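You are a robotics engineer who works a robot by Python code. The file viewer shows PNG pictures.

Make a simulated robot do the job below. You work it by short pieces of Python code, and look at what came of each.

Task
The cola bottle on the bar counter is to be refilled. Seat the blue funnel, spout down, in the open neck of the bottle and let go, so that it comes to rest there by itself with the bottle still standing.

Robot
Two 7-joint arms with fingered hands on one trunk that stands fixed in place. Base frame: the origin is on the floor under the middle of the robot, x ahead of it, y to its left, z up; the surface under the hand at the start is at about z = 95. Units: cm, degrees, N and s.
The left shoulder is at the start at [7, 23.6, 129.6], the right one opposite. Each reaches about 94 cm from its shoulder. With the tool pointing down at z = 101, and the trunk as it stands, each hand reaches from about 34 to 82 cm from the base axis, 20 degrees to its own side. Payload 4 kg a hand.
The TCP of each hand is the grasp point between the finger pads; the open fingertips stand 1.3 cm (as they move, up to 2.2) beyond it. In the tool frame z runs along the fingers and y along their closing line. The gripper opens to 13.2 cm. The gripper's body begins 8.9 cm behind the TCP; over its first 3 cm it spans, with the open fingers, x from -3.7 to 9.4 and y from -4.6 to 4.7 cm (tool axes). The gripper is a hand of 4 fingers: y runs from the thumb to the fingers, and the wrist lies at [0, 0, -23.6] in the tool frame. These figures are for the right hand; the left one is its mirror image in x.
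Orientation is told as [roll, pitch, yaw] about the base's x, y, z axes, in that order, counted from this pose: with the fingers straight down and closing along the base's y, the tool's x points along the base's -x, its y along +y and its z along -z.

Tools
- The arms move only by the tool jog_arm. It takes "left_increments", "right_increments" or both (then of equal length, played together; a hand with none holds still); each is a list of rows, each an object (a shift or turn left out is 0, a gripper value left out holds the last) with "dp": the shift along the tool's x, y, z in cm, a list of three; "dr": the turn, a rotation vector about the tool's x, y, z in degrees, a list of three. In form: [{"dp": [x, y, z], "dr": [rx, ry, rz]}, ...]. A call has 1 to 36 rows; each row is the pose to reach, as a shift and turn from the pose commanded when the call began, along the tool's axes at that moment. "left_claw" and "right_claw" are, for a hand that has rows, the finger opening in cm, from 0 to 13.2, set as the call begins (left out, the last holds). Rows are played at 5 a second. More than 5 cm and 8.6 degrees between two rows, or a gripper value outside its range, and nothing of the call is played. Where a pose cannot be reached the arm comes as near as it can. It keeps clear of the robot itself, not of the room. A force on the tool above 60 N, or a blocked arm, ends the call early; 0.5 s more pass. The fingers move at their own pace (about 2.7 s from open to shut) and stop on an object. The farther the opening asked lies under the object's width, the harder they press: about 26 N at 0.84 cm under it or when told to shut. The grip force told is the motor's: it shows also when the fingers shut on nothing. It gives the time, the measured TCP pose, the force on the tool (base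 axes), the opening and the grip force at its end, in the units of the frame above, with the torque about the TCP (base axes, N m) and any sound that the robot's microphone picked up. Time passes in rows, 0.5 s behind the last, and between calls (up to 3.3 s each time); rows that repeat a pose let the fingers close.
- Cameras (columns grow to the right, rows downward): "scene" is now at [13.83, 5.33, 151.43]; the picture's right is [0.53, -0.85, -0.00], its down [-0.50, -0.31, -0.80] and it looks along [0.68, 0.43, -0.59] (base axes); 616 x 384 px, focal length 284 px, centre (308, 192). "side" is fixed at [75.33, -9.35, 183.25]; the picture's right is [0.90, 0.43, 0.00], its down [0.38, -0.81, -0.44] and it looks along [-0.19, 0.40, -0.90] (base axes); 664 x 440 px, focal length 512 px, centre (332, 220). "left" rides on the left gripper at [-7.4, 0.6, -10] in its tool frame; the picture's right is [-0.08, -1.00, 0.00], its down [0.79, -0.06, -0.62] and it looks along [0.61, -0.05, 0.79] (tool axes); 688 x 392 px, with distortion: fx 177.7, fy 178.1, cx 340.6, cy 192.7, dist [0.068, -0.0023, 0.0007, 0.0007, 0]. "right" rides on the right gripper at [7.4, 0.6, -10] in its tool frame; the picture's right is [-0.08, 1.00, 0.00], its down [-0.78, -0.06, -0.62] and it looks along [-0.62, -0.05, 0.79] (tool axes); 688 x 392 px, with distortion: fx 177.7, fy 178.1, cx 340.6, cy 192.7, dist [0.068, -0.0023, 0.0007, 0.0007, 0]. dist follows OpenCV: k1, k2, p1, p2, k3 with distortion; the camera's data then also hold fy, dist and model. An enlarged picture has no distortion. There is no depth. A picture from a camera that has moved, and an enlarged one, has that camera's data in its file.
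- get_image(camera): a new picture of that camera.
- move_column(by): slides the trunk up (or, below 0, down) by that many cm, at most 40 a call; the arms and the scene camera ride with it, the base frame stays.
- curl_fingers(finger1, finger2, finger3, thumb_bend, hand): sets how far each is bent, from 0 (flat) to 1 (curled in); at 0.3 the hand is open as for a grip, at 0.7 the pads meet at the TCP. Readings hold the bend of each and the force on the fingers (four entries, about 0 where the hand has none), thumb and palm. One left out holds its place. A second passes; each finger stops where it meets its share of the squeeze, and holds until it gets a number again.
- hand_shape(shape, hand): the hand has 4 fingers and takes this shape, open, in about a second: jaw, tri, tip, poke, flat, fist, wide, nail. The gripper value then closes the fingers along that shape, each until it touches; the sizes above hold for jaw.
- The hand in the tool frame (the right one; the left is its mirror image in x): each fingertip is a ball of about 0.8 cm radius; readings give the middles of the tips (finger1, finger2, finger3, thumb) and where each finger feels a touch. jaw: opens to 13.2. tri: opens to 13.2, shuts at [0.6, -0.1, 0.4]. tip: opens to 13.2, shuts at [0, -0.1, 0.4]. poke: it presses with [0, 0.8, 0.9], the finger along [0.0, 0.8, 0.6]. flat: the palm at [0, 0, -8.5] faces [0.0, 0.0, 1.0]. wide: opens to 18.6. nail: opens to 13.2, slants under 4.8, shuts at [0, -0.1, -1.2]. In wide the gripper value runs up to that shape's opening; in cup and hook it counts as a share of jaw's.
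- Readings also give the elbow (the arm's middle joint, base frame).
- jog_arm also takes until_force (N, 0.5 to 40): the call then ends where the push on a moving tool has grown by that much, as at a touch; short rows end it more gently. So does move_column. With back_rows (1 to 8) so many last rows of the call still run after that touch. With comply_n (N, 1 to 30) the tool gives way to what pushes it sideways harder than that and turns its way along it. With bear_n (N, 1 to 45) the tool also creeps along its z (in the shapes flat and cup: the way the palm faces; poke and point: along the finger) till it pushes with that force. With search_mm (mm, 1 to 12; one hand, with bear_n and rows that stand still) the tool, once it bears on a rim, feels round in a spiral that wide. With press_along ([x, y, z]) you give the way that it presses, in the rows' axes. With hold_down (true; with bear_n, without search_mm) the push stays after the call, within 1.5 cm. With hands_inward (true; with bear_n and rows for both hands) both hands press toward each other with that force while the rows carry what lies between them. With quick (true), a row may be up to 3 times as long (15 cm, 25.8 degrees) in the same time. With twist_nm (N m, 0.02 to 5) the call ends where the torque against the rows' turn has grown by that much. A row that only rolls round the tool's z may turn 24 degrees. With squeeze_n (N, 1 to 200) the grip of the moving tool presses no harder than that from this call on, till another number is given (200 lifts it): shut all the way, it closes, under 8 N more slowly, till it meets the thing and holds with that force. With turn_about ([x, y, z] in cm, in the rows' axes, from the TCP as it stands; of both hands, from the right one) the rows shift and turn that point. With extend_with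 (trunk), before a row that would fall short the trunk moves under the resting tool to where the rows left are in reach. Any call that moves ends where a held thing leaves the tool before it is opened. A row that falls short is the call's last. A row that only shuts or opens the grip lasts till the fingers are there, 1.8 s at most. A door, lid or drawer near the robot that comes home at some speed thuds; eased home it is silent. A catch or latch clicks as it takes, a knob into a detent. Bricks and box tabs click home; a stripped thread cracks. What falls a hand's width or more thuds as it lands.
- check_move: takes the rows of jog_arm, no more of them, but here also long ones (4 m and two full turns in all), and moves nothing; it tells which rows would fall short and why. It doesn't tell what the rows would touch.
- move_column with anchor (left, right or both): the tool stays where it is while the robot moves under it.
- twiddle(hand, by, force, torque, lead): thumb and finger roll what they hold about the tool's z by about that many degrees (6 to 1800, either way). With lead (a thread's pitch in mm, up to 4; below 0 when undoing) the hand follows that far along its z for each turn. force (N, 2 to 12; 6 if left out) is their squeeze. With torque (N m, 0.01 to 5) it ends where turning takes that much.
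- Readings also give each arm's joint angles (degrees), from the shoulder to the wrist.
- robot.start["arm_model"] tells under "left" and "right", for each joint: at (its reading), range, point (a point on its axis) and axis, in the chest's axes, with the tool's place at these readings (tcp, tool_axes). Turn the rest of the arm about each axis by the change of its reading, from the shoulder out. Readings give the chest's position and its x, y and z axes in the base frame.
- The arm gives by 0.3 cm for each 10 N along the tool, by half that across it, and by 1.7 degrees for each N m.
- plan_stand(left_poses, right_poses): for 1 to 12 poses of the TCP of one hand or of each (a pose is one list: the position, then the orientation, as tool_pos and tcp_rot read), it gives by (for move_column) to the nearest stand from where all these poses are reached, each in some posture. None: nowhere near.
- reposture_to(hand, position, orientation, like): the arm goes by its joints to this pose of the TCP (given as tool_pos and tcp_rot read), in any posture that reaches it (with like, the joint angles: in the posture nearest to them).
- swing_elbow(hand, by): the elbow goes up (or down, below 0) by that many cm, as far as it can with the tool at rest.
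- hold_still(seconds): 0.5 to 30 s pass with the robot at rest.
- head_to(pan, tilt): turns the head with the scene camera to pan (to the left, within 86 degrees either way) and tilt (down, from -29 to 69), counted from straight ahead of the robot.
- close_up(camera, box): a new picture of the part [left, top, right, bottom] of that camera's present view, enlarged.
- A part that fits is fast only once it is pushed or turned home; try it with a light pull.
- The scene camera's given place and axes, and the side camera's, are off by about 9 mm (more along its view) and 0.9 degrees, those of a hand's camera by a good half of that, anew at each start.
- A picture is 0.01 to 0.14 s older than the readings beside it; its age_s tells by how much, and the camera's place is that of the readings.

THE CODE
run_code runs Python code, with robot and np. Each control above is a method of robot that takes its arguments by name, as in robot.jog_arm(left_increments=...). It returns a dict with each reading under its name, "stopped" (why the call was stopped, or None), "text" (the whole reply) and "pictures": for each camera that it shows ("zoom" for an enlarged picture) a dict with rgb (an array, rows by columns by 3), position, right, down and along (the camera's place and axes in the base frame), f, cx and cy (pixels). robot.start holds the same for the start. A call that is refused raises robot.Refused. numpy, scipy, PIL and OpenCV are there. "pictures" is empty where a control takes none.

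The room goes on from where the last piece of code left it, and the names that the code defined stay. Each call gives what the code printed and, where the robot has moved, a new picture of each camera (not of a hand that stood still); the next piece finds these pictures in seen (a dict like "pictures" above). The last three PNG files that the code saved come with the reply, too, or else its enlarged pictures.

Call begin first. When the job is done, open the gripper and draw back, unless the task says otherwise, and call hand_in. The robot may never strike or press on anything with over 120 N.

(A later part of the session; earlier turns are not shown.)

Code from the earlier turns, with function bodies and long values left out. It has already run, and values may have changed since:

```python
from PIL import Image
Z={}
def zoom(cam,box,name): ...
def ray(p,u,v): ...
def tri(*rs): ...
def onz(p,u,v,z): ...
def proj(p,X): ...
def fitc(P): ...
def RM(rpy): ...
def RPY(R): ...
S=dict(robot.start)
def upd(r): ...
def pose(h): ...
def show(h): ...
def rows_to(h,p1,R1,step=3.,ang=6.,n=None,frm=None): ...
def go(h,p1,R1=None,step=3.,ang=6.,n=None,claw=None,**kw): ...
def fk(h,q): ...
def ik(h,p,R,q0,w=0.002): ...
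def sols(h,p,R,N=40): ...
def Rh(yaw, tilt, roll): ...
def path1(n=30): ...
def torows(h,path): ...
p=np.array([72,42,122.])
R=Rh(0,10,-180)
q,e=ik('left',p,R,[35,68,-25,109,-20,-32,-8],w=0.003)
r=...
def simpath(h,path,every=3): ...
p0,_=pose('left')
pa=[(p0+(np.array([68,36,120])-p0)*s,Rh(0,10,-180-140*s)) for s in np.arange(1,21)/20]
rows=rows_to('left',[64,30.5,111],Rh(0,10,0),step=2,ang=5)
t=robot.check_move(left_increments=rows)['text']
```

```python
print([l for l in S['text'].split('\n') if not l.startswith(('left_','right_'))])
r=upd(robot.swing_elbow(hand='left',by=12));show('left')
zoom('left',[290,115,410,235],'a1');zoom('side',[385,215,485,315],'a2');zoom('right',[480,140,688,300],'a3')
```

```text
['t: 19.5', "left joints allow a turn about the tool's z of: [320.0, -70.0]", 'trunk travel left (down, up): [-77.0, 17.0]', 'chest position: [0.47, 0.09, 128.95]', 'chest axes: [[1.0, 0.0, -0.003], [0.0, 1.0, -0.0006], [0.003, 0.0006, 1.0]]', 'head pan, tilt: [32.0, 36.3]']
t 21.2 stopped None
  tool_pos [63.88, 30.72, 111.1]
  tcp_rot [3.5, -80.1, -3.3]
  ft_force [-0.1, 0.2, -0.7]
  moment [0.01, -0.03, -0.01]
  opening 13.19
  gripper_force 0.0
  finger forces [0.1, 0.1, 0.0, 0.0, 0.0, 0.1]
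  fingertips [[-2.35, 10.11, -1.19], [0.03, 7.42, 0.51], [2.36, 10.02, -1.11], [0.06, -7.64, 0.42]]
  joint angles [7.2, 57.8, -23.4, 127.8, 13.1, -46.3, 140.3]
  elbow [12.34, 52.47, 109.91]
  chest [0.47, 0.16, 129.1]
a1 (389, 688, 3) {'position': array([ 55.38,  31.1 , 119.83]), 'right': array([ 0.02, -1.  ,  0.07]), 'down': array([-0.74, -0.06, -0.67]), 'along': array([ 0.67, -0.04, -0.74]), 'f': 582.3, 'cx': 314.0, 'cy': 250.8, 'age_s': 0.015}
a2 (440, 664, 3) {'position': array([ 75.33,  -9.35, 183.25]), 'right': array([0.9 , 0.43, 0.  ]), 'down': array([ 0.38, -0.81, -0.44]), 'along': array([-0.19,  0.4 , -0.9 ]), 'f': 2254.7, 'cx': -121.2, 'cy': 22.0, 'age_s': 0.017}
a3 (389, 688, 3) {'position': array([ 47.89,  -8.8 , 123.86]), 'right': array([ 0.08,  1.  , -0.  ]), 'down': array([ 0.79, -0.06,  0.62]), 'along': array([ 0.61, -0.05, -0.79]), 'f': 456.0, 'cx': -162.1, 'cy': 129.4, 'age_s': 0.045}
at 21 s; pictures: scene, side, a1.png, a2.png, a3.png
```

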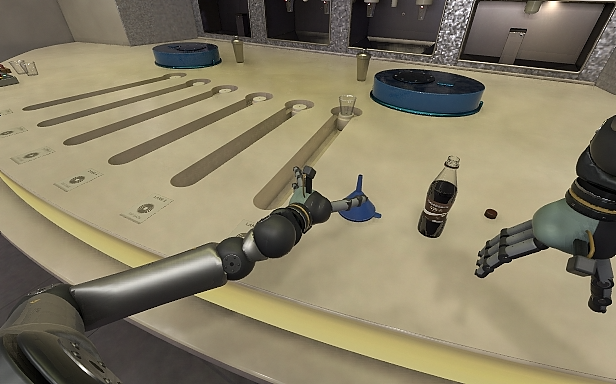

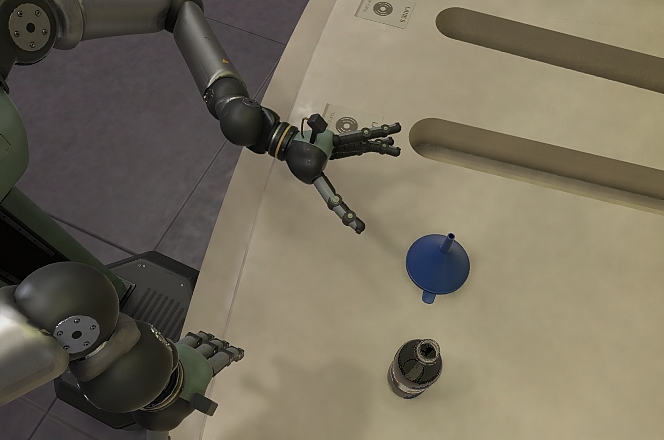

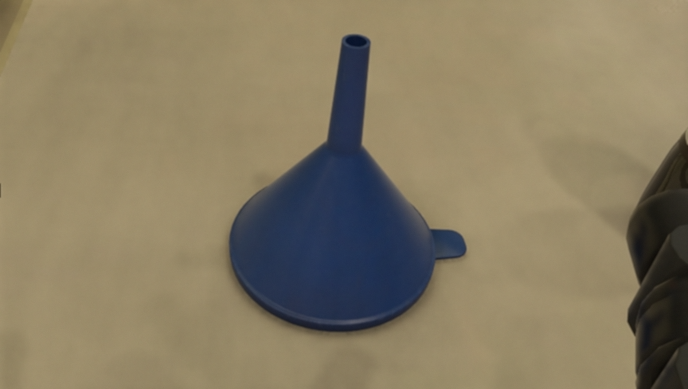

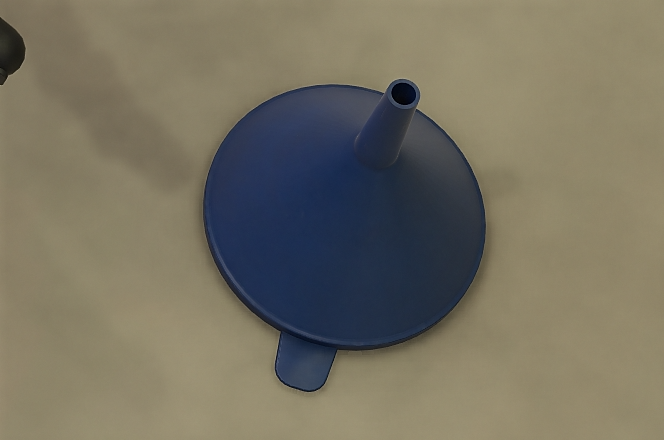

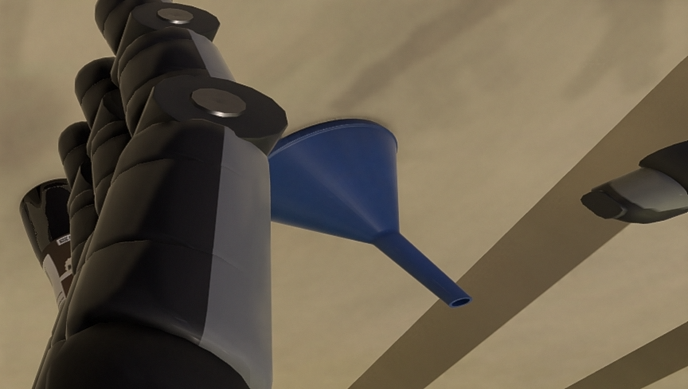

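```python
def bluemask(rgb):
    a=rgb.astype(int);return (a[...,2]>a[...,0]+15)&(a[...,2]>a[...,1]+8)
def fcen():
    p=robot.get_image(camera='side')['pictures']['side'];m=bluemask(p['rgb']);m[:,:330]=0
    v,u=np.nonzero(m);return u.mean().round(2),v.mean().round(2),len(u)
print(fcen())
for i in range(3):
    upd(robot.hold_still(seconds=1.5));print(S['t'],fcen())
zoom('left',[290,115,410,235],'a1');zoom('side',[385,215,485,315],'a2');zoom('right',[480,140,688,300],'a3')
```

```text
(np.float64(435.44), np.float64(265.93), 2819)
22.7 (np.float64(435.47), np.float64(265.94), 2830)
24.2 (np.float64(435.47), np.float64(265.94), 2830)
25.7 (np.float64(435.54), np.float64(265.92), 2839)
a1 (389, 688, 3) {'position': array([ 55.39,  31.09, 119.82]), 'right': array([ 0.02, -1.  ,  0.07]), 'down': array([-0.74, -0.06, -0.67]), 'along': array([ 0.67, -0.04, -0.74]), 'f': 582.3, 'cx': 314.0, 'cy': 250.8, 'age_s': 0.021}
a2 (440, 664, 3) {'position': array([ 75.33,  -9.35, 183.25]), 'right': array([0.9 , 0.43, 0.  ]), 'down': array([ 0.38, -0.81, -0.44]), 'along': array([-0.19,  0.4 , -0.9 ]), 'f': 2254.7, 'cx': -121.2, 'cy': 22.0, 'age_s': 0.023}
a3 (389, 688, 3) {'position': array([ 47.9 ,  -8.8 , 123.86]), 'right': array([ 0.08,  1.  , -0.  ]), 'down': array([ 0.79, -0.06,  0.62]), 'along': array([ 0.61, -0.05, -0.79]), 'f': 456.0, 'cx': -162.1, 'cy': 129.4, 'age_s': 0.017}
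at 26 s; pictures: scene, side, a1.png, a2.png, a3.png
```

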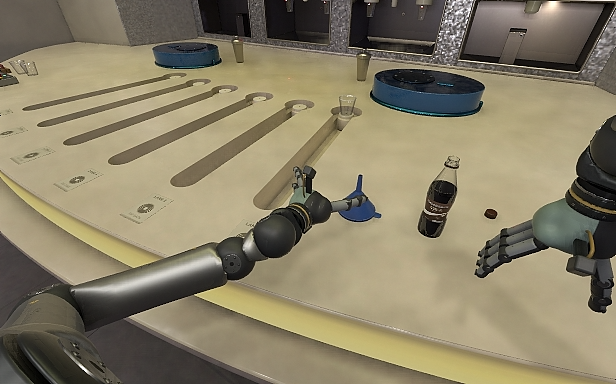

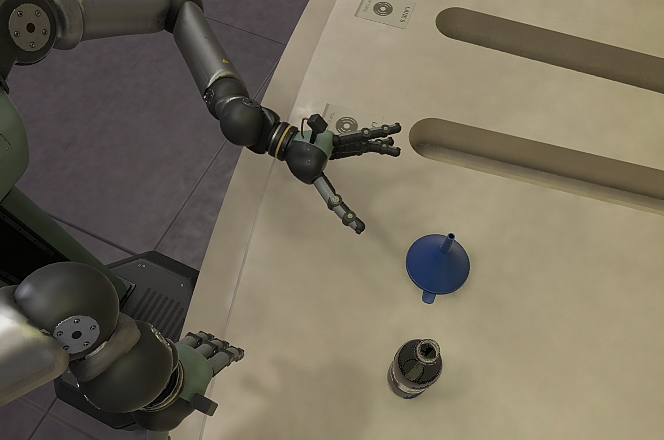

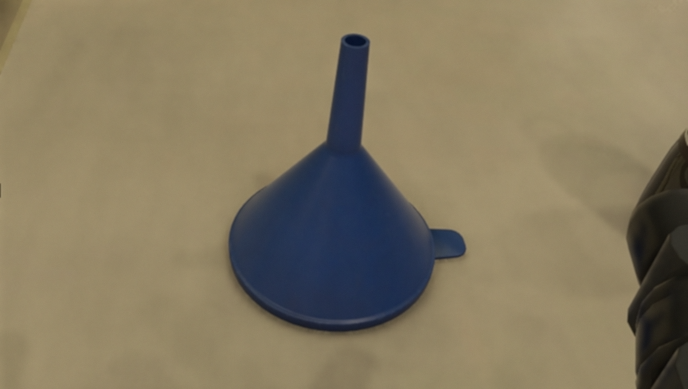

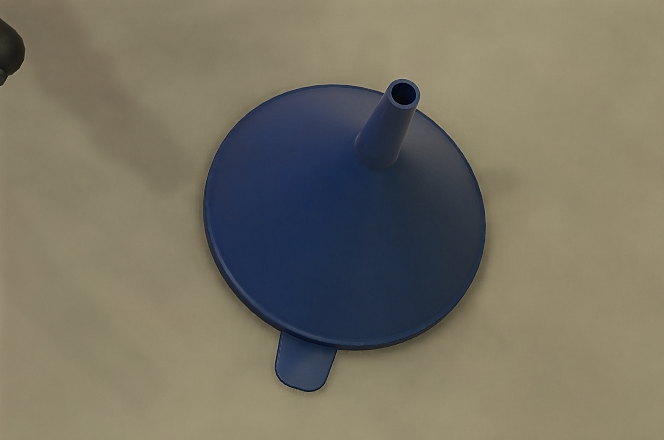

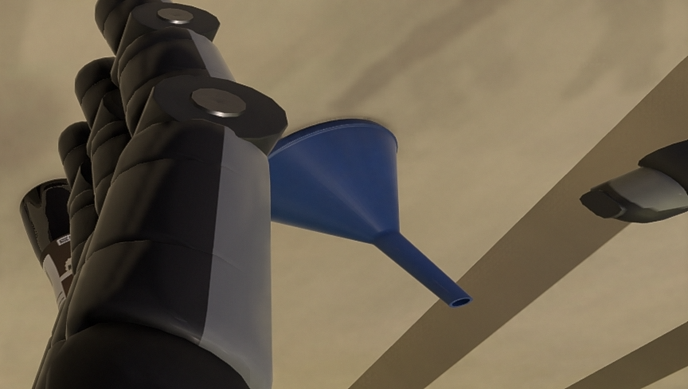

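```python
ra,rb,rc=ray(Z['a1'],355,41),ray(Z['a2'],403,94),ray(Z['a3'],459.5,302)
print(tri(ra,rb,rc),tri(ra,rb),tri(ra,rc),tri(rb,rc))
ja,jb,jc=ray(Z['a1'],344.5,146),ray(Z['a2'],376,149),ray(Z['a3'],385,238)
print('junction',tri(ja,jb,jc))
for z in (95,95.5,96):
    print(z,fitc([onz(Z['a1'],u,v,z) for u,v in [(229,241),(434,258),(335,323),(265,189),(410,208),(265,298),(395,305)]]))
go('left',[70,30,106],Rh(0,5,0),step=1.5);show('left')
zoom('left',[270,90,430,250],'b1');zoom('side',[385,215,485,315],'b2')
```

```text
(array([ 78.16,  29.29, 107.63]), [0.36, 0.49, 0.34]) (array([ 78.08,  29.27, 108.  ]), [0.36, 0.36]) (array([ 77.99,  28.95, 107.59]), [0.21, 0.21]) (array([ 78.38,  29.9 , 107.13]), [0.22, 0.22])
junction (array([ 78.11,  29.25, 102.39]), [0.43, 0.58, 0.24])
95 (array([78.73, 28.8 ]), np.float64(5.85541010085647))
95.5 (array([78.26, 28.84]), np.float64(5.737452604868464))
96 (array([77.79, 28.89]), np.float64(5.619495108880584))
t 27.4 stopped None
  tool_pos [70.07, 29.86, 105.93]
  tcp_rot [-2.5, -85.1, 2.6]
  ft_force [-0.2, 0.2, -0.1]
  moment [-0.01, -0.03, -0.02]
  opening 13.19
  gripper_force 0.0
  finger forces [0.0, 0.1, 0.0, 0.0, 0.0, 0.0]
  fingertips [[-2.35, 10.11, -1.19], [0.03, 7.42, 0.51], [2.36, 10.02, -1.11], [0.06, -7.64, 0.42]]
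  joint angles [12.8, 45.9, -30.7, 111.6, 20.9, -32.6, 129.7]
  elbow [15.08, 47.27, 104.86]
  chest [0.5, 0.13, 128.94]
b1 (389, 688, 3) {'position': array([ 60.56,  30.54, 113.96]), 'right': array([ 0.01, -1.  ,  0.08]), 'down': array([-0.68, -0.06, -0.73]), 'along': array([ 0.73, -0.05, -0.68]), 'f': 439.4, 'cx': 321.7, 'cy': 248.2, 'age_s': 0.039}
b2 (440, 664, 3) {'position': array([ 75.33,  -9.35, 183.25]), 'right': array([0.9 , 0.43, 0.  ]), 'down': array([ 0.38, -0.81, -0.44]), 'along': array([-0.19,  0.4 , -0.9 ]), 'f': 2254.7, 'cx': -121.2, 'cy': 22.0, 'age_s': 0.041}
at 27 s; pictures: scene, left, side, b1.png, b2.png
```

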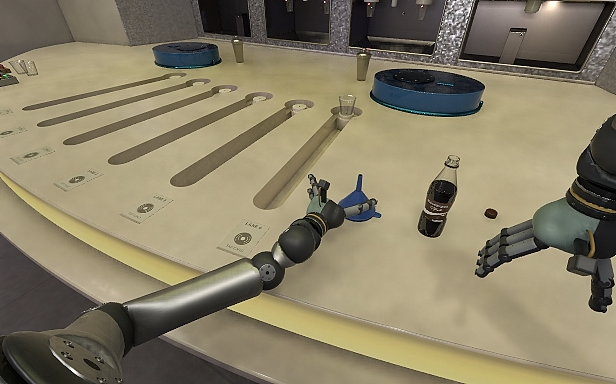

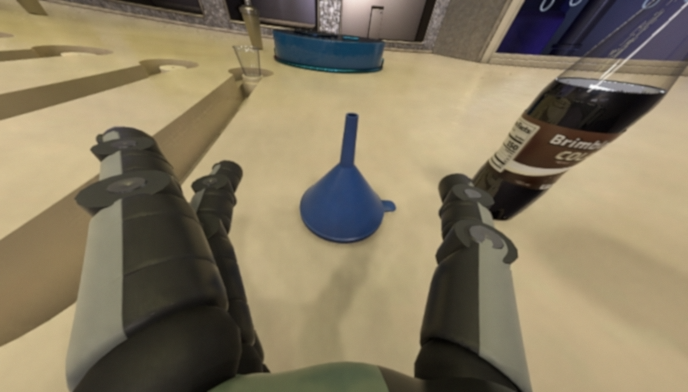

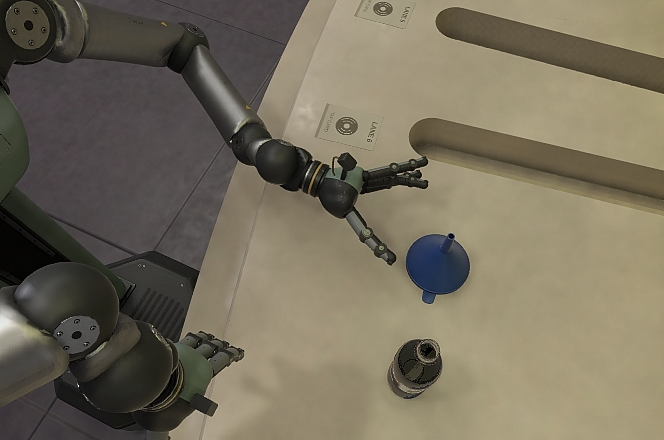

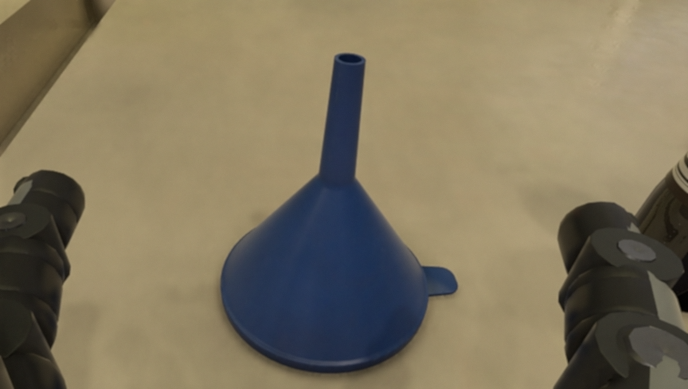

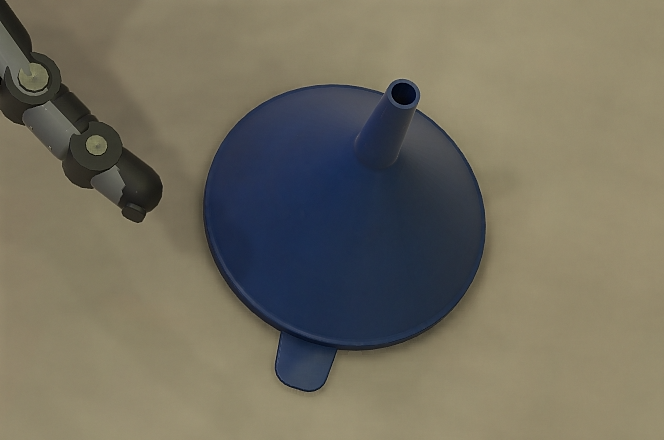

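```python
from PIL import ImageDraw
def tips(h):
    p,R=pose(h);return np.array([p+R@np.array(t) for t in S[h+'_fingertips']])
def overlay(name,pts,rad=0.8,out=None):
    p=Z[name];im=Image.fromarray(p['rgb']).convert('RGB');d=ImageDraw.Draw(im)
    for X in pts:
        u,v=proj(p,X);dep=(np.array(X)-p['position'])@p['along'];r=rad*p['f']/dep
        d.ellipse([u-r,v-r,u+r,v+r],outline=(255,0,0));d.ellipse([u-1,v-1,u+1,v+1],fill=(255,255,0))
        print(name,np.round(X,2),round(u,1),round(v,1))
    im.save((out or name+'_o')+'.png')
rd=ray(Z['b1'],349.5,60);jd=ray(Z['b1'],337,180)
print(tri(ra,rd),tri(ja,jd),tri(ra,rd,rb,rc),tri(ja,jd,jb,jc))
for z in (95,95.5,96):
    print(z,fitc([onz(Z['b1'],u,v,z) for u,v in [(221,284),(428,295),(325,364),(252,230),(405,242),(255,338),(390,345)]]))
zoom('side',[350,140,490,310],'b3')
overlay('b1',tips('left'));overlay('b3',tips('left'))
```

```text
(array([ 78.22,  29.02, 107.71]), [0.07, 0.07]) (array([ 79.68,  28.77, 101.09]), [0.1, 0.1]) (array([ 78.13,  29.22, 107.69]), [0.27, 0.13, 0.53, 0.37]) (array([ 78.06,  29.18, 102.36]), [0.35, 0.23, 0.66, 0.19])
95 (array([78.76, 28.9 ]), np.float64(6.087699536078209))
95.5 (array([78.28, 28.95]), np.float64(5.927158936498061))
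96 (array([77.8 , 28.99]), np.float64(5.766618336918353))
b3 (440, 664, 3) {'position': array([ 75.33,  -9.35, 183.25]), 'right': array([0.9 , 0.43, 0.  ]), 'down': array([ 0.38, -0.81, -0.44]), 'along': array([-0.19,  0.4 , -0.9 ]), 'f': 1326.3, 'cx': 104.2, 'cy': 207.1, 'age_s': 0.041}
b1 [ 69.07  39.98 108.34] -126.7 142.6
b1 [ 70.56  37.28 105.83] 65.9 201.7
b1 [ 68.74  39.87 103.64] -30.3 295.3
b1 [ 70.5   22.22 105.86] 579.3 236.9
b3 [ 69.07  39.98 108.34] 334.9 65.7
b3 [ 70.56  37.28 105.83] 335.7 124.8
b3 [ 68.74  39.87 103.64] 319.5 101.5
b3 [ 70.5   22.22 105.86] 249.1 313.7
at 27 s; pictures: b3.png, b1_o.png, b3_o.png
```

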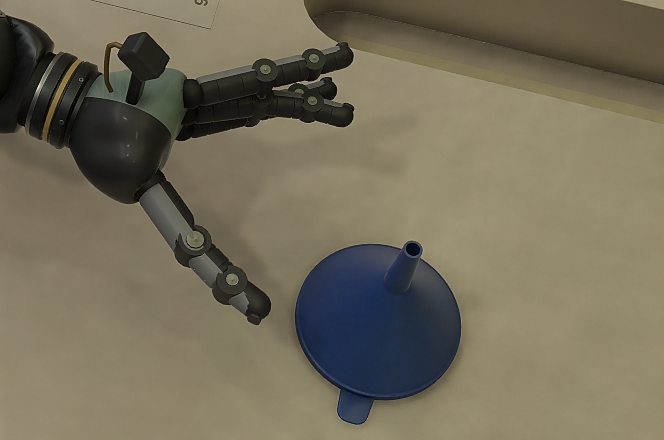

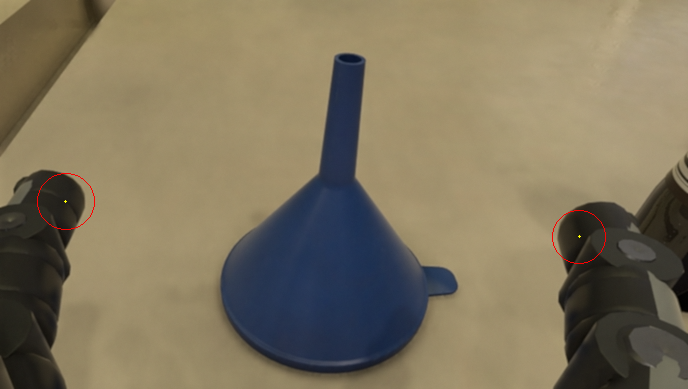

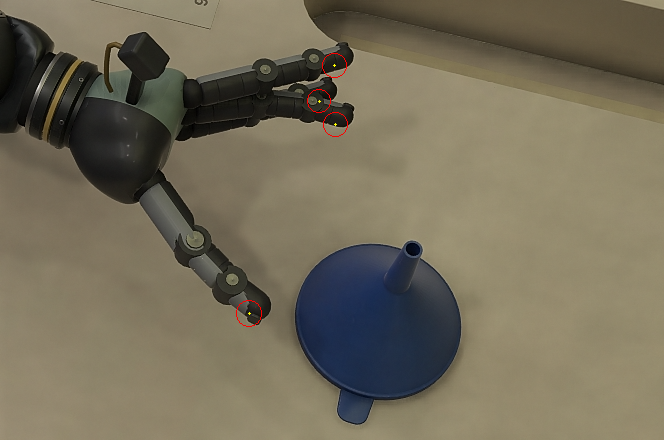

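```python
go('left',[73,29.05,103.8],Rh(0,5,0),step=1.2)
go('left',[77.75,29.05,103.45],Rh(0,5,0),step=0.8)
upd(robot.jog_arm(left_increments=[{}]*10,left_claw=4.0));show('left')
zoom('left',[260,70,430,260],'c1');zoom('side',[385,205,495,305],'c2')
overlay('c1',tips('left'))
```

```text
t 34.7 stopped None
  tool_pos [78.0, 29.12, 103.27]
  tcp_rot [2.4, -84.7, -2.2]
  ft_force [0.0, -0.1, -0.1]
  moment [0.03, -0.03, 0.04]
  opening 4.1
  gripper_force 0.0
  finger forces [0.1, 0.1, 0.0, 0.0, 0.1, 0.0]
  fingertips [[-2.31, 10.09, -0.98], [-0.07, 2.8, 0.55], [2.36, 10.05, -1.04], [0.02, -2.97, 0.35]]
  joint angles [23.8, 36.8, -33.7, 93.8, 16.0, -26.5, 129.1]
  elbow [20.9, 43.17, 103.98]
  chest [0.45, 0.09, 128.94]
c1 (389, 688, 3) {'position': array([ 68.51,  29.73, 111.42]), 'right': array([ 0.01, -1.  ,  0.07]), 'down': array([-0.69, -0.06, -0.72]), 'along': array([ 0.73, -0.04, -0.69]), 'f': 372.3, 'cx': 335.2, 'cy': 249.2, 'age_s': 0.031}
c2 (440, 664, 3) {'position': array([ 75.33,  -9.35, 183.25]), 'right': array([0.9 , 0.43, 0.  ]), 'down': array([ 0.38, -0.81, -0.44]), 'along': array([-0.19,  0.4 , -0.9 ]), 'f': 2254.7, 'cx': -143.2, 'cy': 66.0, 'age_s': 0.033}
c1 [ 77.2  39.2 105.7] -35.6 159.1
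c1 [ 78.54  31.92 103.3 ] 256.7 216.1
c1 [ 76.71  39.17 101.05] 37.9 288.2
c1 [ 78.36  26.15 103.21] 423.1 231.9
at 35 s; pictures: scene, left, side, c1.png, c2.png, c1_o.png
```

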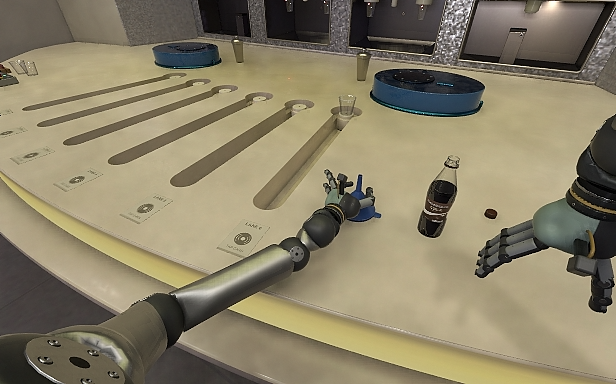

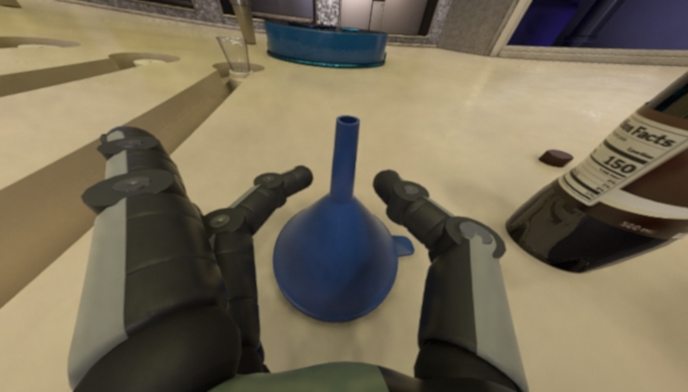

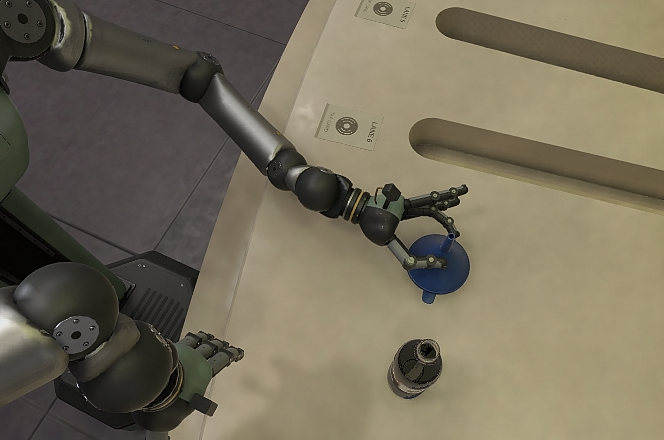

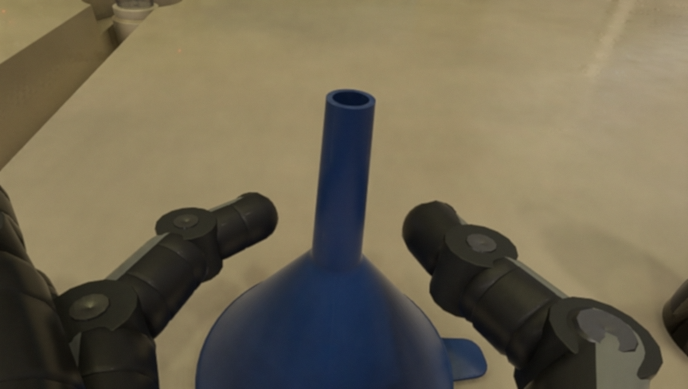

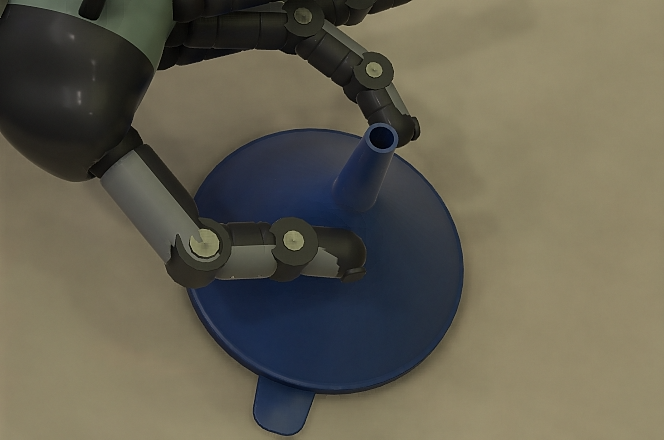

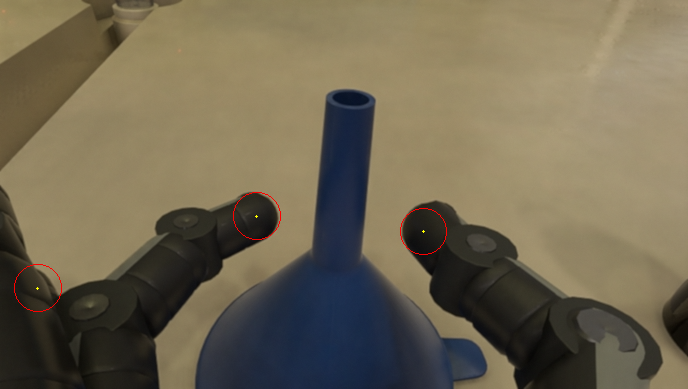

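```python
re=ray(Z['c1'],350.5,99)
print(tri(ra,rd,re),tri(rd,re))
print('finger',onz(Z['c2'],398,130,103.3),'thumb',onz(Z['c2'],346,246,103.2),'tip',onz(Z['c2'],381,138,107.65))
p,R=pose('left')
upd(robot.jog_arm(left_increments=[{'dp':[0,0,-0.3]}]*7,left_claw=2.5));show('left')
zoom('left',[280,100,410,230],'d1');zoom('side',[415,215,475,280],'d2')
```

```text
(array([ 78.18,  29.06, 107.7 ]), [0.12, 0.03, 0.09]) (array([ 76.45,  29.24, 108.33]), [0.01, 0.01])
finger [ 78.87  32.68 103.3 ] thumb [ 78.68  27.28 103.2 ] tip [ 78.21  29.82 107.65]
t 36.2 stopped None
  tool_pos [77.52, 29.18, 103.39]
  tcp_rot [2.4, -84.7, -2.2]
  ft_force [-0.4, 0.0, 0.7]
  moment [0.0, -0.01, 0.04]
  opening 2.43
  gripper_force 0.0
  finger forces [0.0, 0.0, 0.0, 0.1, 0.1, 0.0]
  fingertips [[-2.32, 10.24, -1.19], [-0.01, 1.95, 0.5], [2.34, 10.21, -1.22], [0.04, -2.2, 0.37]]
  joint angles [23.3, 37.1, -33.6, 94.6, 16.1, -26.7, 129.1]
  elbow [20.93, 43.28, 103.69]
  chest [0.45, 0.09, 128.94]
d1 (389, 688, 3) {'position': array([ 68.3 ,  29.75, 111.45]), 'right': array([ 0.01, -1.  ,  0.07]), 'down': array([-0.69, -0.06, -0.72]), 'along': array([ 0.73, -0.04, -0.69]), 'f': 539.0, 'cx': 331.1, 'cy': 276.0, 'age_s': 0.033}
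d2 (440, 664, 3) {'position': array([ 75.33,  -9.35, 183.25]), 'right': array([0.9 , 0.43, 0.  ]), 'down': array([ 0.38, -0.81, -0.44]), 'along': array([-0.19,  0.4 , -0.9 ]), 'f': 3468.8, 'cx': -432.9, 'cy': 33.8, 'age_s': 0.035}
at 36 s; pictures: scene, left, side, d1.png, d2.png
```

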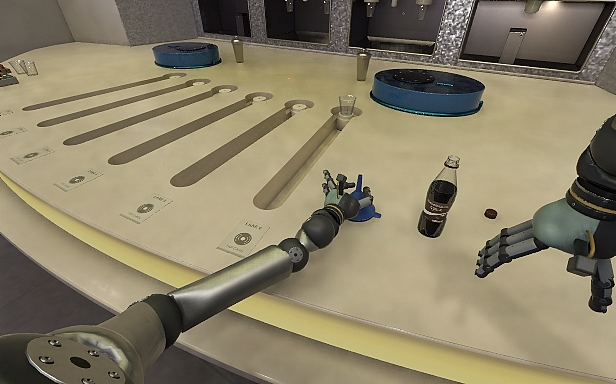

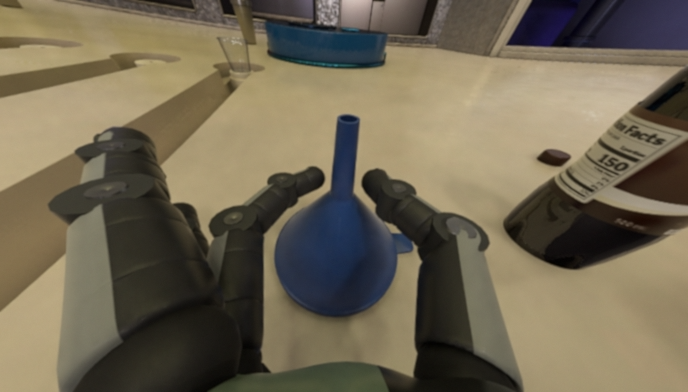

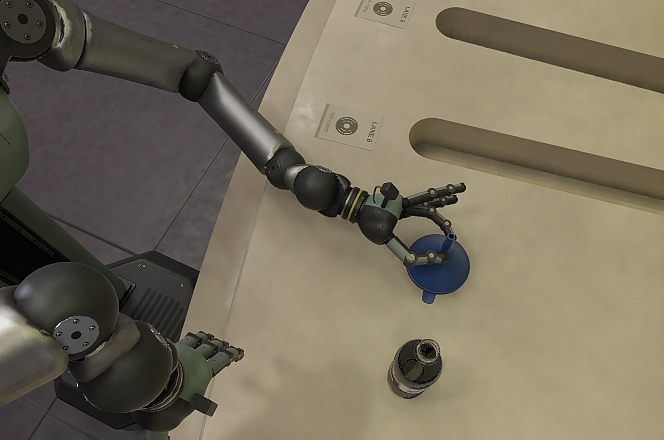

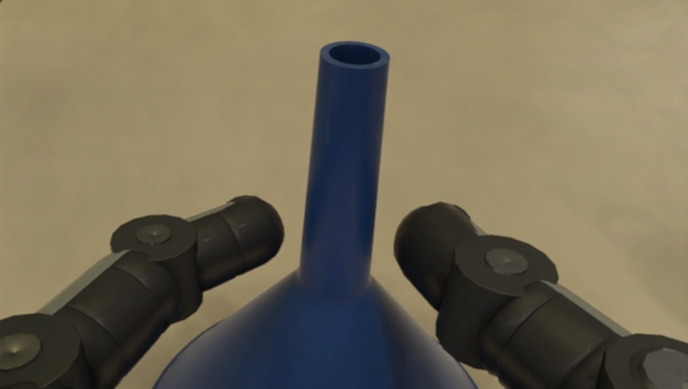

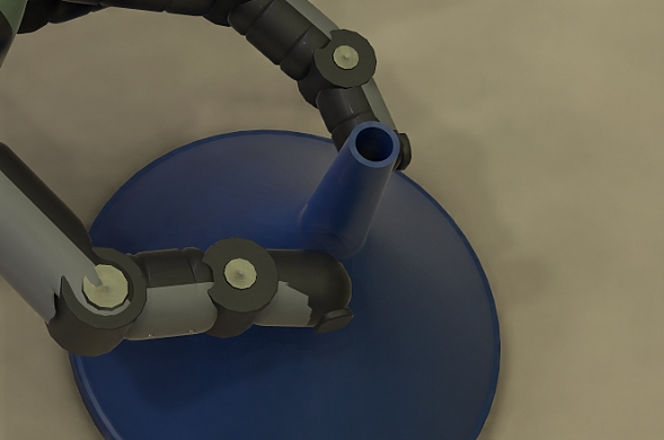

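```python
r=upd(robot.jog_arm(left_increments=[{}]*8,left_claw=0,squeeze_n=15));show('left')
print([l for l in r['text'].split('\n') if 'touch' in l])
zoom('left',[280,100,410,230],'e1')
p,R=pose('left')
if 1.0<S['left_opening']<2.0:
    go('left',p+[0,0,2],R,step=0.5);show('left')
zoom('left',[280,100,410,230],'e2');zoom('side',[415,215,475,280],'e3')
```

```text
t 38.8 stopped None
  tool_pos [77.52, 29.18, 103.39]
  tcp_rot [2.4, -84.7, -2.2]
  ft_force [-0.1, -0.3, -0.2]
  moment [0.01, 0.01, -0.02]
  opening 1.39
  gripper_force 14.9
  finger forces [0.1, 13.0, 0.0, 0.1, 12.8, 0.0]
  fingertips [[-2.31, 8.01, 0.28], [0.0, 1.36, 0.37], [2.26, 7.95, 0.31], [0.02, -1.43, 0.27]]
  joint angles [23.3, 37.1, -33.6, 94.6, 16.1, -26.7, 129.1]
  elbow [20.93, 43.28, 103.69]
  chest [0.45, 0.09, 128.94]
['left_touch: [-, [-0.09, 0.91, 0.37], -, [-0.08, -0.81, 0.42]]']
e1 (389, 688, 3) {'position': array([ 68.3 ,  29.75, 111.45]), 'right': array([ 0.01, -1.  ,  0.07]), 'down': array([-0.69, -0.06, -0.72]), 'along': array([ 0.73, -0.04, -0.69]), 'f': 539.0, 'cx': 331.1, 'cy': 276.0, 'age_s': 0.036}
t 39.9 stopped None
  tool_pos [77.52, 29.2, 105.37]
  tcp_rot [2.4, -84.7, -2.2]
  ft_force [0.3, -0.3, 0.6]
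  moment [0.01, 0.04, -0.06]
  opening 1.39
  gripper_force 14.9
  finger forces [0.1, 12.8, 0.1, 0.0, 12.7, 0.1]
  fingertips [[-2.31, 8.01, 0.28], [0.0, 1.36, 0.37], [2.26, 7.95, 0.31], [0.02, -1.43, 0.27]]
  joint angles [23.9, 37.8, -32.3, 96.8, 14.4, -29.2, 129.5]
  elbow [21.08, 43.62, 104.13]
  chest [0.45, 0.09, 128.94]
e2 (389, 688, 3) {'position': array([ 68.2 ,  29.68, 113.54]), 'right': array([ 0.01, -1.  ,  0.07]), 'down': array([-0.69, -0.06, -0.72]), 'along': array([ 0.73, -0.04, -0.69]), 'f': 539.0, 'cx': 331.1, 'cy': 276.0, 'age_s': 0.037}
e3 (440, 664, 3) {'position': array([ 75.33,  -9.35, 183.25]), 'right': array([0.9 , 0.43, 0.  ]), 'down': array([ 0.38, -0.81, -0.44]), 'along': array([-0.19,  0.4 , -0.9 ]), 'f': 3468.8, 'cx': -432.9, 'cy': 33.8, 'age_s': 0.039}
at 40 s; pictures: scene, left, side, e1.png, e2.png, e3.png
```

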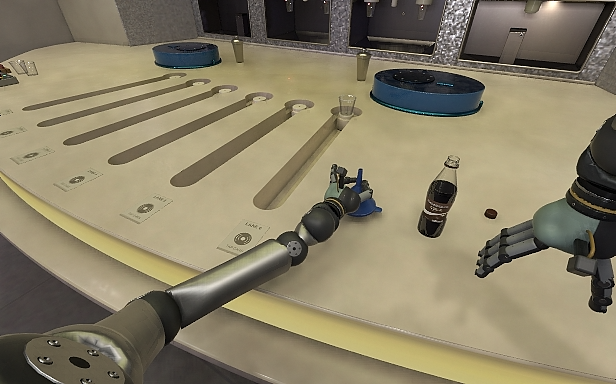

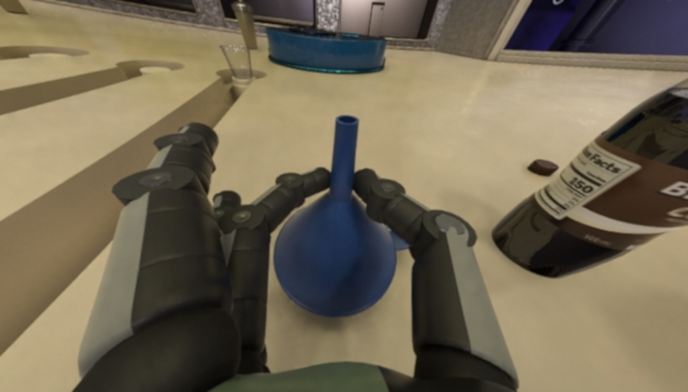

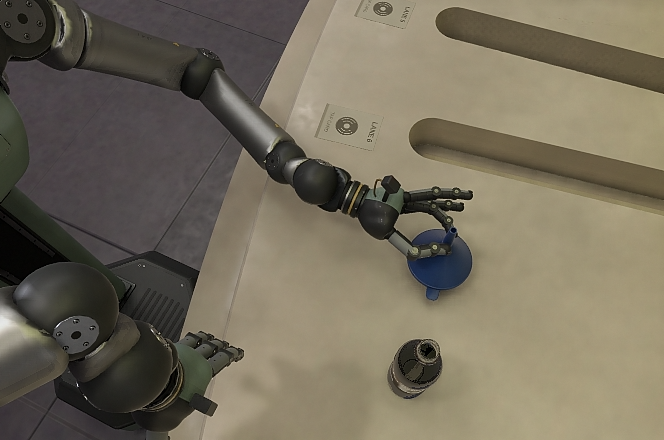

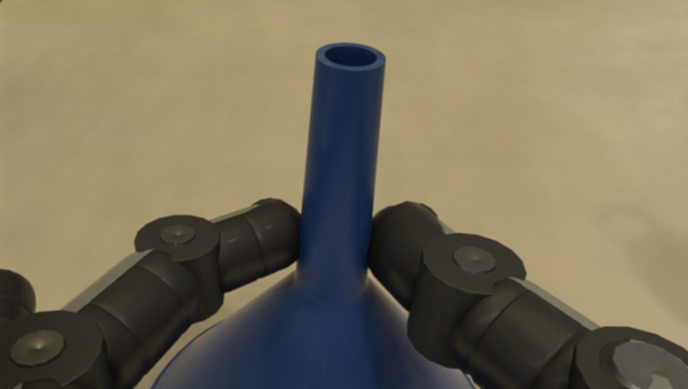

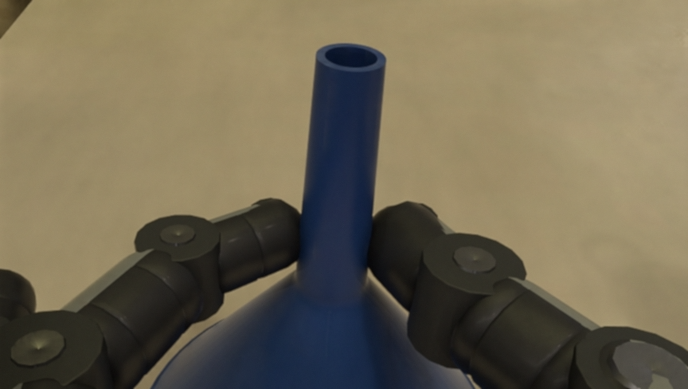

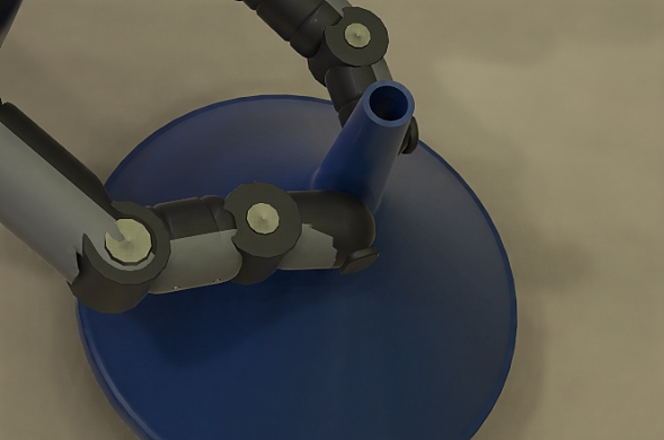

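```python
Rgr=RM([2.4,-84.7,-2.2]);ax_t=Rgr.T@np.array([0,0,1.]);tip_t=Rgr.T@(np.array([78.1,29.1,107.7])-[77.52,29.18,103.39])
print(ax_t,tip_t)
go('left',[77,32,121],Rh(0,3,0),step=1.5);show('left')
p0,_=pose('left')
pa=[(p0+np.array([0,0,3.])*s,Rh(0,3-8.3*s,180*s)) for s in np.arange(1,35)/34]
simpath('left',pa,6)
rows=torows('left',pa)
t=robot.check_move(left_increments=rows)['text'];print(t)
if 'every row' in t:
    upd(robot.jog_arm(left_increments=rows));show('left')
zoom('left',[280,100,410,230],'f1')
```

```text
[-1.    0.   -0.09] [-4.35 -0.07  0.18]
t 42.9 stopped None
  tool_pos [76.99, 32.04, 120.97]
  tcp_rot [-0.6, -87.2, 0.3]
  ft_force [0.3, -0.4, -0.1]
  moment [-0.01, 0.0, 0.02]
  opening 1.39
  gripper_force 14.5
  finger forces [0.0, 12.8, 0.1, 0.0, 12.8, 0.0]
  fingertips [[-2.31, 8.01, 0.28], [0.0, 1.36, 0.37], [2.26, 7.95, 0.31], [0.02, -1.43, 0.27]]
  joint angles [32.4, 45.0, -22.7, 106.9, -4.7, -40.5, 142.2]
  elbow [23.19, 47.59, 109.38]
  chest [0.47, 0.12, 128.92]
[ 38.  51. -33. 106.   0. -39. 116.] 0.0 [ 23.  49. 112.]
[ 43.  55. -42. 106.   5. -39.  88.] 0.0 [ 24.  51. 115.]
[ 49.  58. -51. 106.  10. -38.  59.] 0.0 [ 24.  52. 117.]
[ 54.  60. -58. 105.  13. -38.  29.] 0.0 [ 24.  52. 119.]
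[ 59.  61. -65. 105.  17. -38.  -2.] 0.0 [ 24.  53. 120.]
left hand would fall short: row 34 (row 34: the arm would meet the robot's body; short by 0.0 cm and 90.0 degrees; another posture of the arm reaches the last pose; with extend_with the robot looks for a place from which the rows are in reach)
left fingertips at the last pose, as now bent (base frame): [[77.5, 24.0, 121.8], [77.4, 30.6, 124.1], [77.1, 24.0, 126.3], [77.2, 33.5, 124.0]]
f1 (389, 688, 3) {'position': array([ 67.32,  32.6 , 128.77]), 'right': array([-0.  , -1.  ,  0.08]), 'down': array([-0.65, -0.06, -0.75]), 'along': array([ 0.76, -0.05, -0.65]), 'f': 539.0, 'cx': 331.1, 'cy': 276.0, 'age_s': 0.04}
at 43 s; pictures: scene, left, side, f1.png
```

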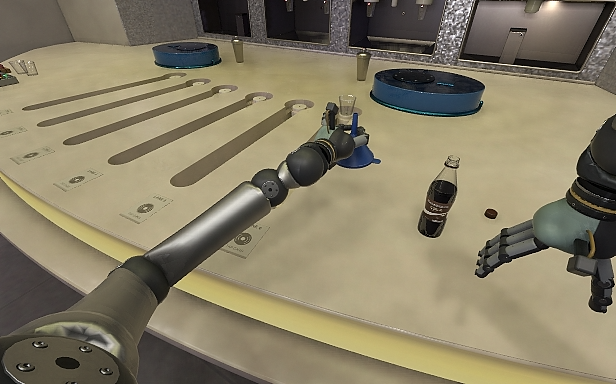

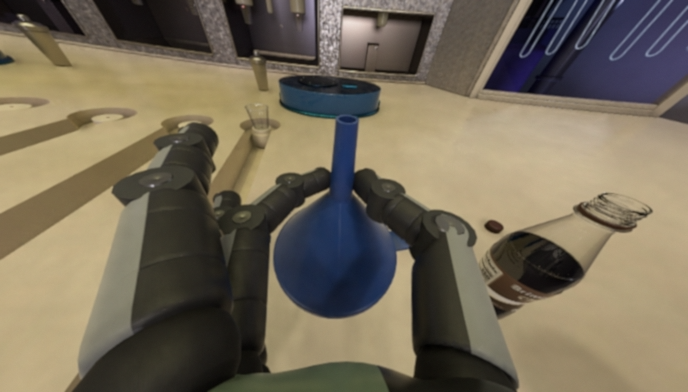

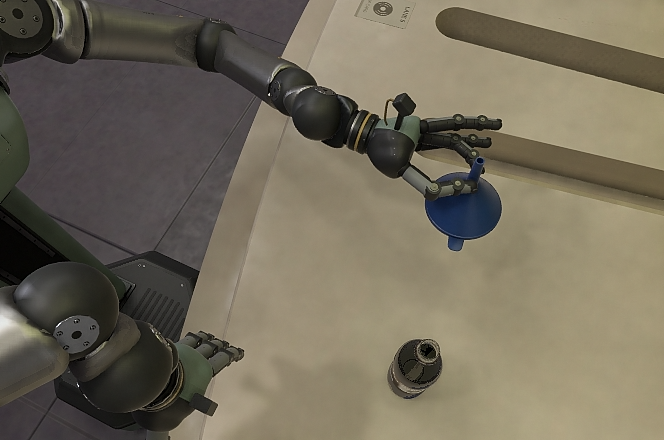

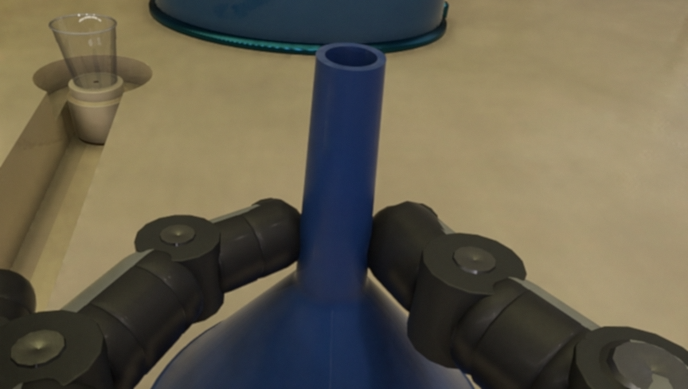

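```python
zoom('left',[560,160,688,260],'n1')
for part in (pa[:17],pa[17:]):
    rows=torows('left',part)
    t=robot.check_move(left_increments=rows)['text'];print(t[:200])
    if 'every row' not in t:break
    upd(robot.jog_arm(left_increments=rows));show('left')
    if S['stopped']:break
zoom('left',[280,100,410,230],'f2')
```

```text
n1 (389, 688, 3) {'position': array([ 67.32,  32.6 , 128.77]), 'right': array([-0.  , -1.  ,  0.08]), 'down': array([-0.65, -0.06, -0.75]), 'along': array([ 0.76, -0.05, -0.65]), 'f': 754.3, 'cx': -709.9, 'cy': 128.1, 'age_s': 0.04}
every row is in reach
left fingertips at the last pose, as now bent (base frame): [[77.1, 29.7, 130.5], [77.3, 32.0, 123.9], [77.1, 34.3, 130.5], [77.3, 32.0, 121.0]]
t 46.7 stopped None
  tool_pos [77.04, 32.15, 122.58]
  tcp_rot [90.9, 0.2, -89.8]
  ft_force [0.0, 0.7, -0.4]
  moment [-0.01, -0.01, 0.0]
  opening 1.39
  gripper_force 15.6
  finger forces [0.0, 12.7, 0.1, 0.1, 13.1, 0.0]
  fingertips [[-2.31, 8.01, 0.28], [0.0, 1.36, 0.37], [2.26, 7.95, 0.31], [0.02, -1.43, 0.27]]
  joint angles [47.8, 58.1, -49.1, 106.9, 8.5, -39.6, 64.0]
  elbow [23.21, 51.75, 116.8]
  chest [0.48, 0.18, 128.78]
every row is in reach
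left fingertips at the last pose, as now bent (base frame): [[77.4, 23.9, 121.7], [77.3, 30.5, 123.9], [77.0, 23.9, 126.2], [77.2, 33.4, 123.9]]
t 50.5 stopped None
  tool_pos [76.91, 31.85, 123.85]
  tcp_rot [174.2, 84.6, -5.7]
  ft_force [0.3, -0.5, -0.5]
  moment [-0.01, 0.0, -0.01]
  opening 1.37
  gripper_force 15.4
  finger forces [0.0, 13.0, 0.0, 0.0, 13.2, 0.0]
  fingertips [[-2.29, 7.7, 0.28], [0.03, 1.47, 0.39], [2.28, 7.71, 0.31], [0.02, -1.43, 0.27]]
  joint angles [61.3, 61.8, -69.8, 106.2, 20.7, -38.3, -22.5]
  elbow [24.14, 52.69, 121.0]
  chest [0.47, 0.09, 129.12]
f2 (389, 688, 3) {'position': array([ 67.64,  31.25, 115.5 ]), 'right': array([ 0.01,  1.  , -0.09]), 'down': array([-0.69,  0.07,  0.72]), 'along': array([0.73, 0.06, 0.69]), 'f': 539.0, 'cx': 331.1, 'cy': 276.0, 'age_s': 0.032}
at 50 s; pictures: scene, left, side, n1.png, f2.png
```

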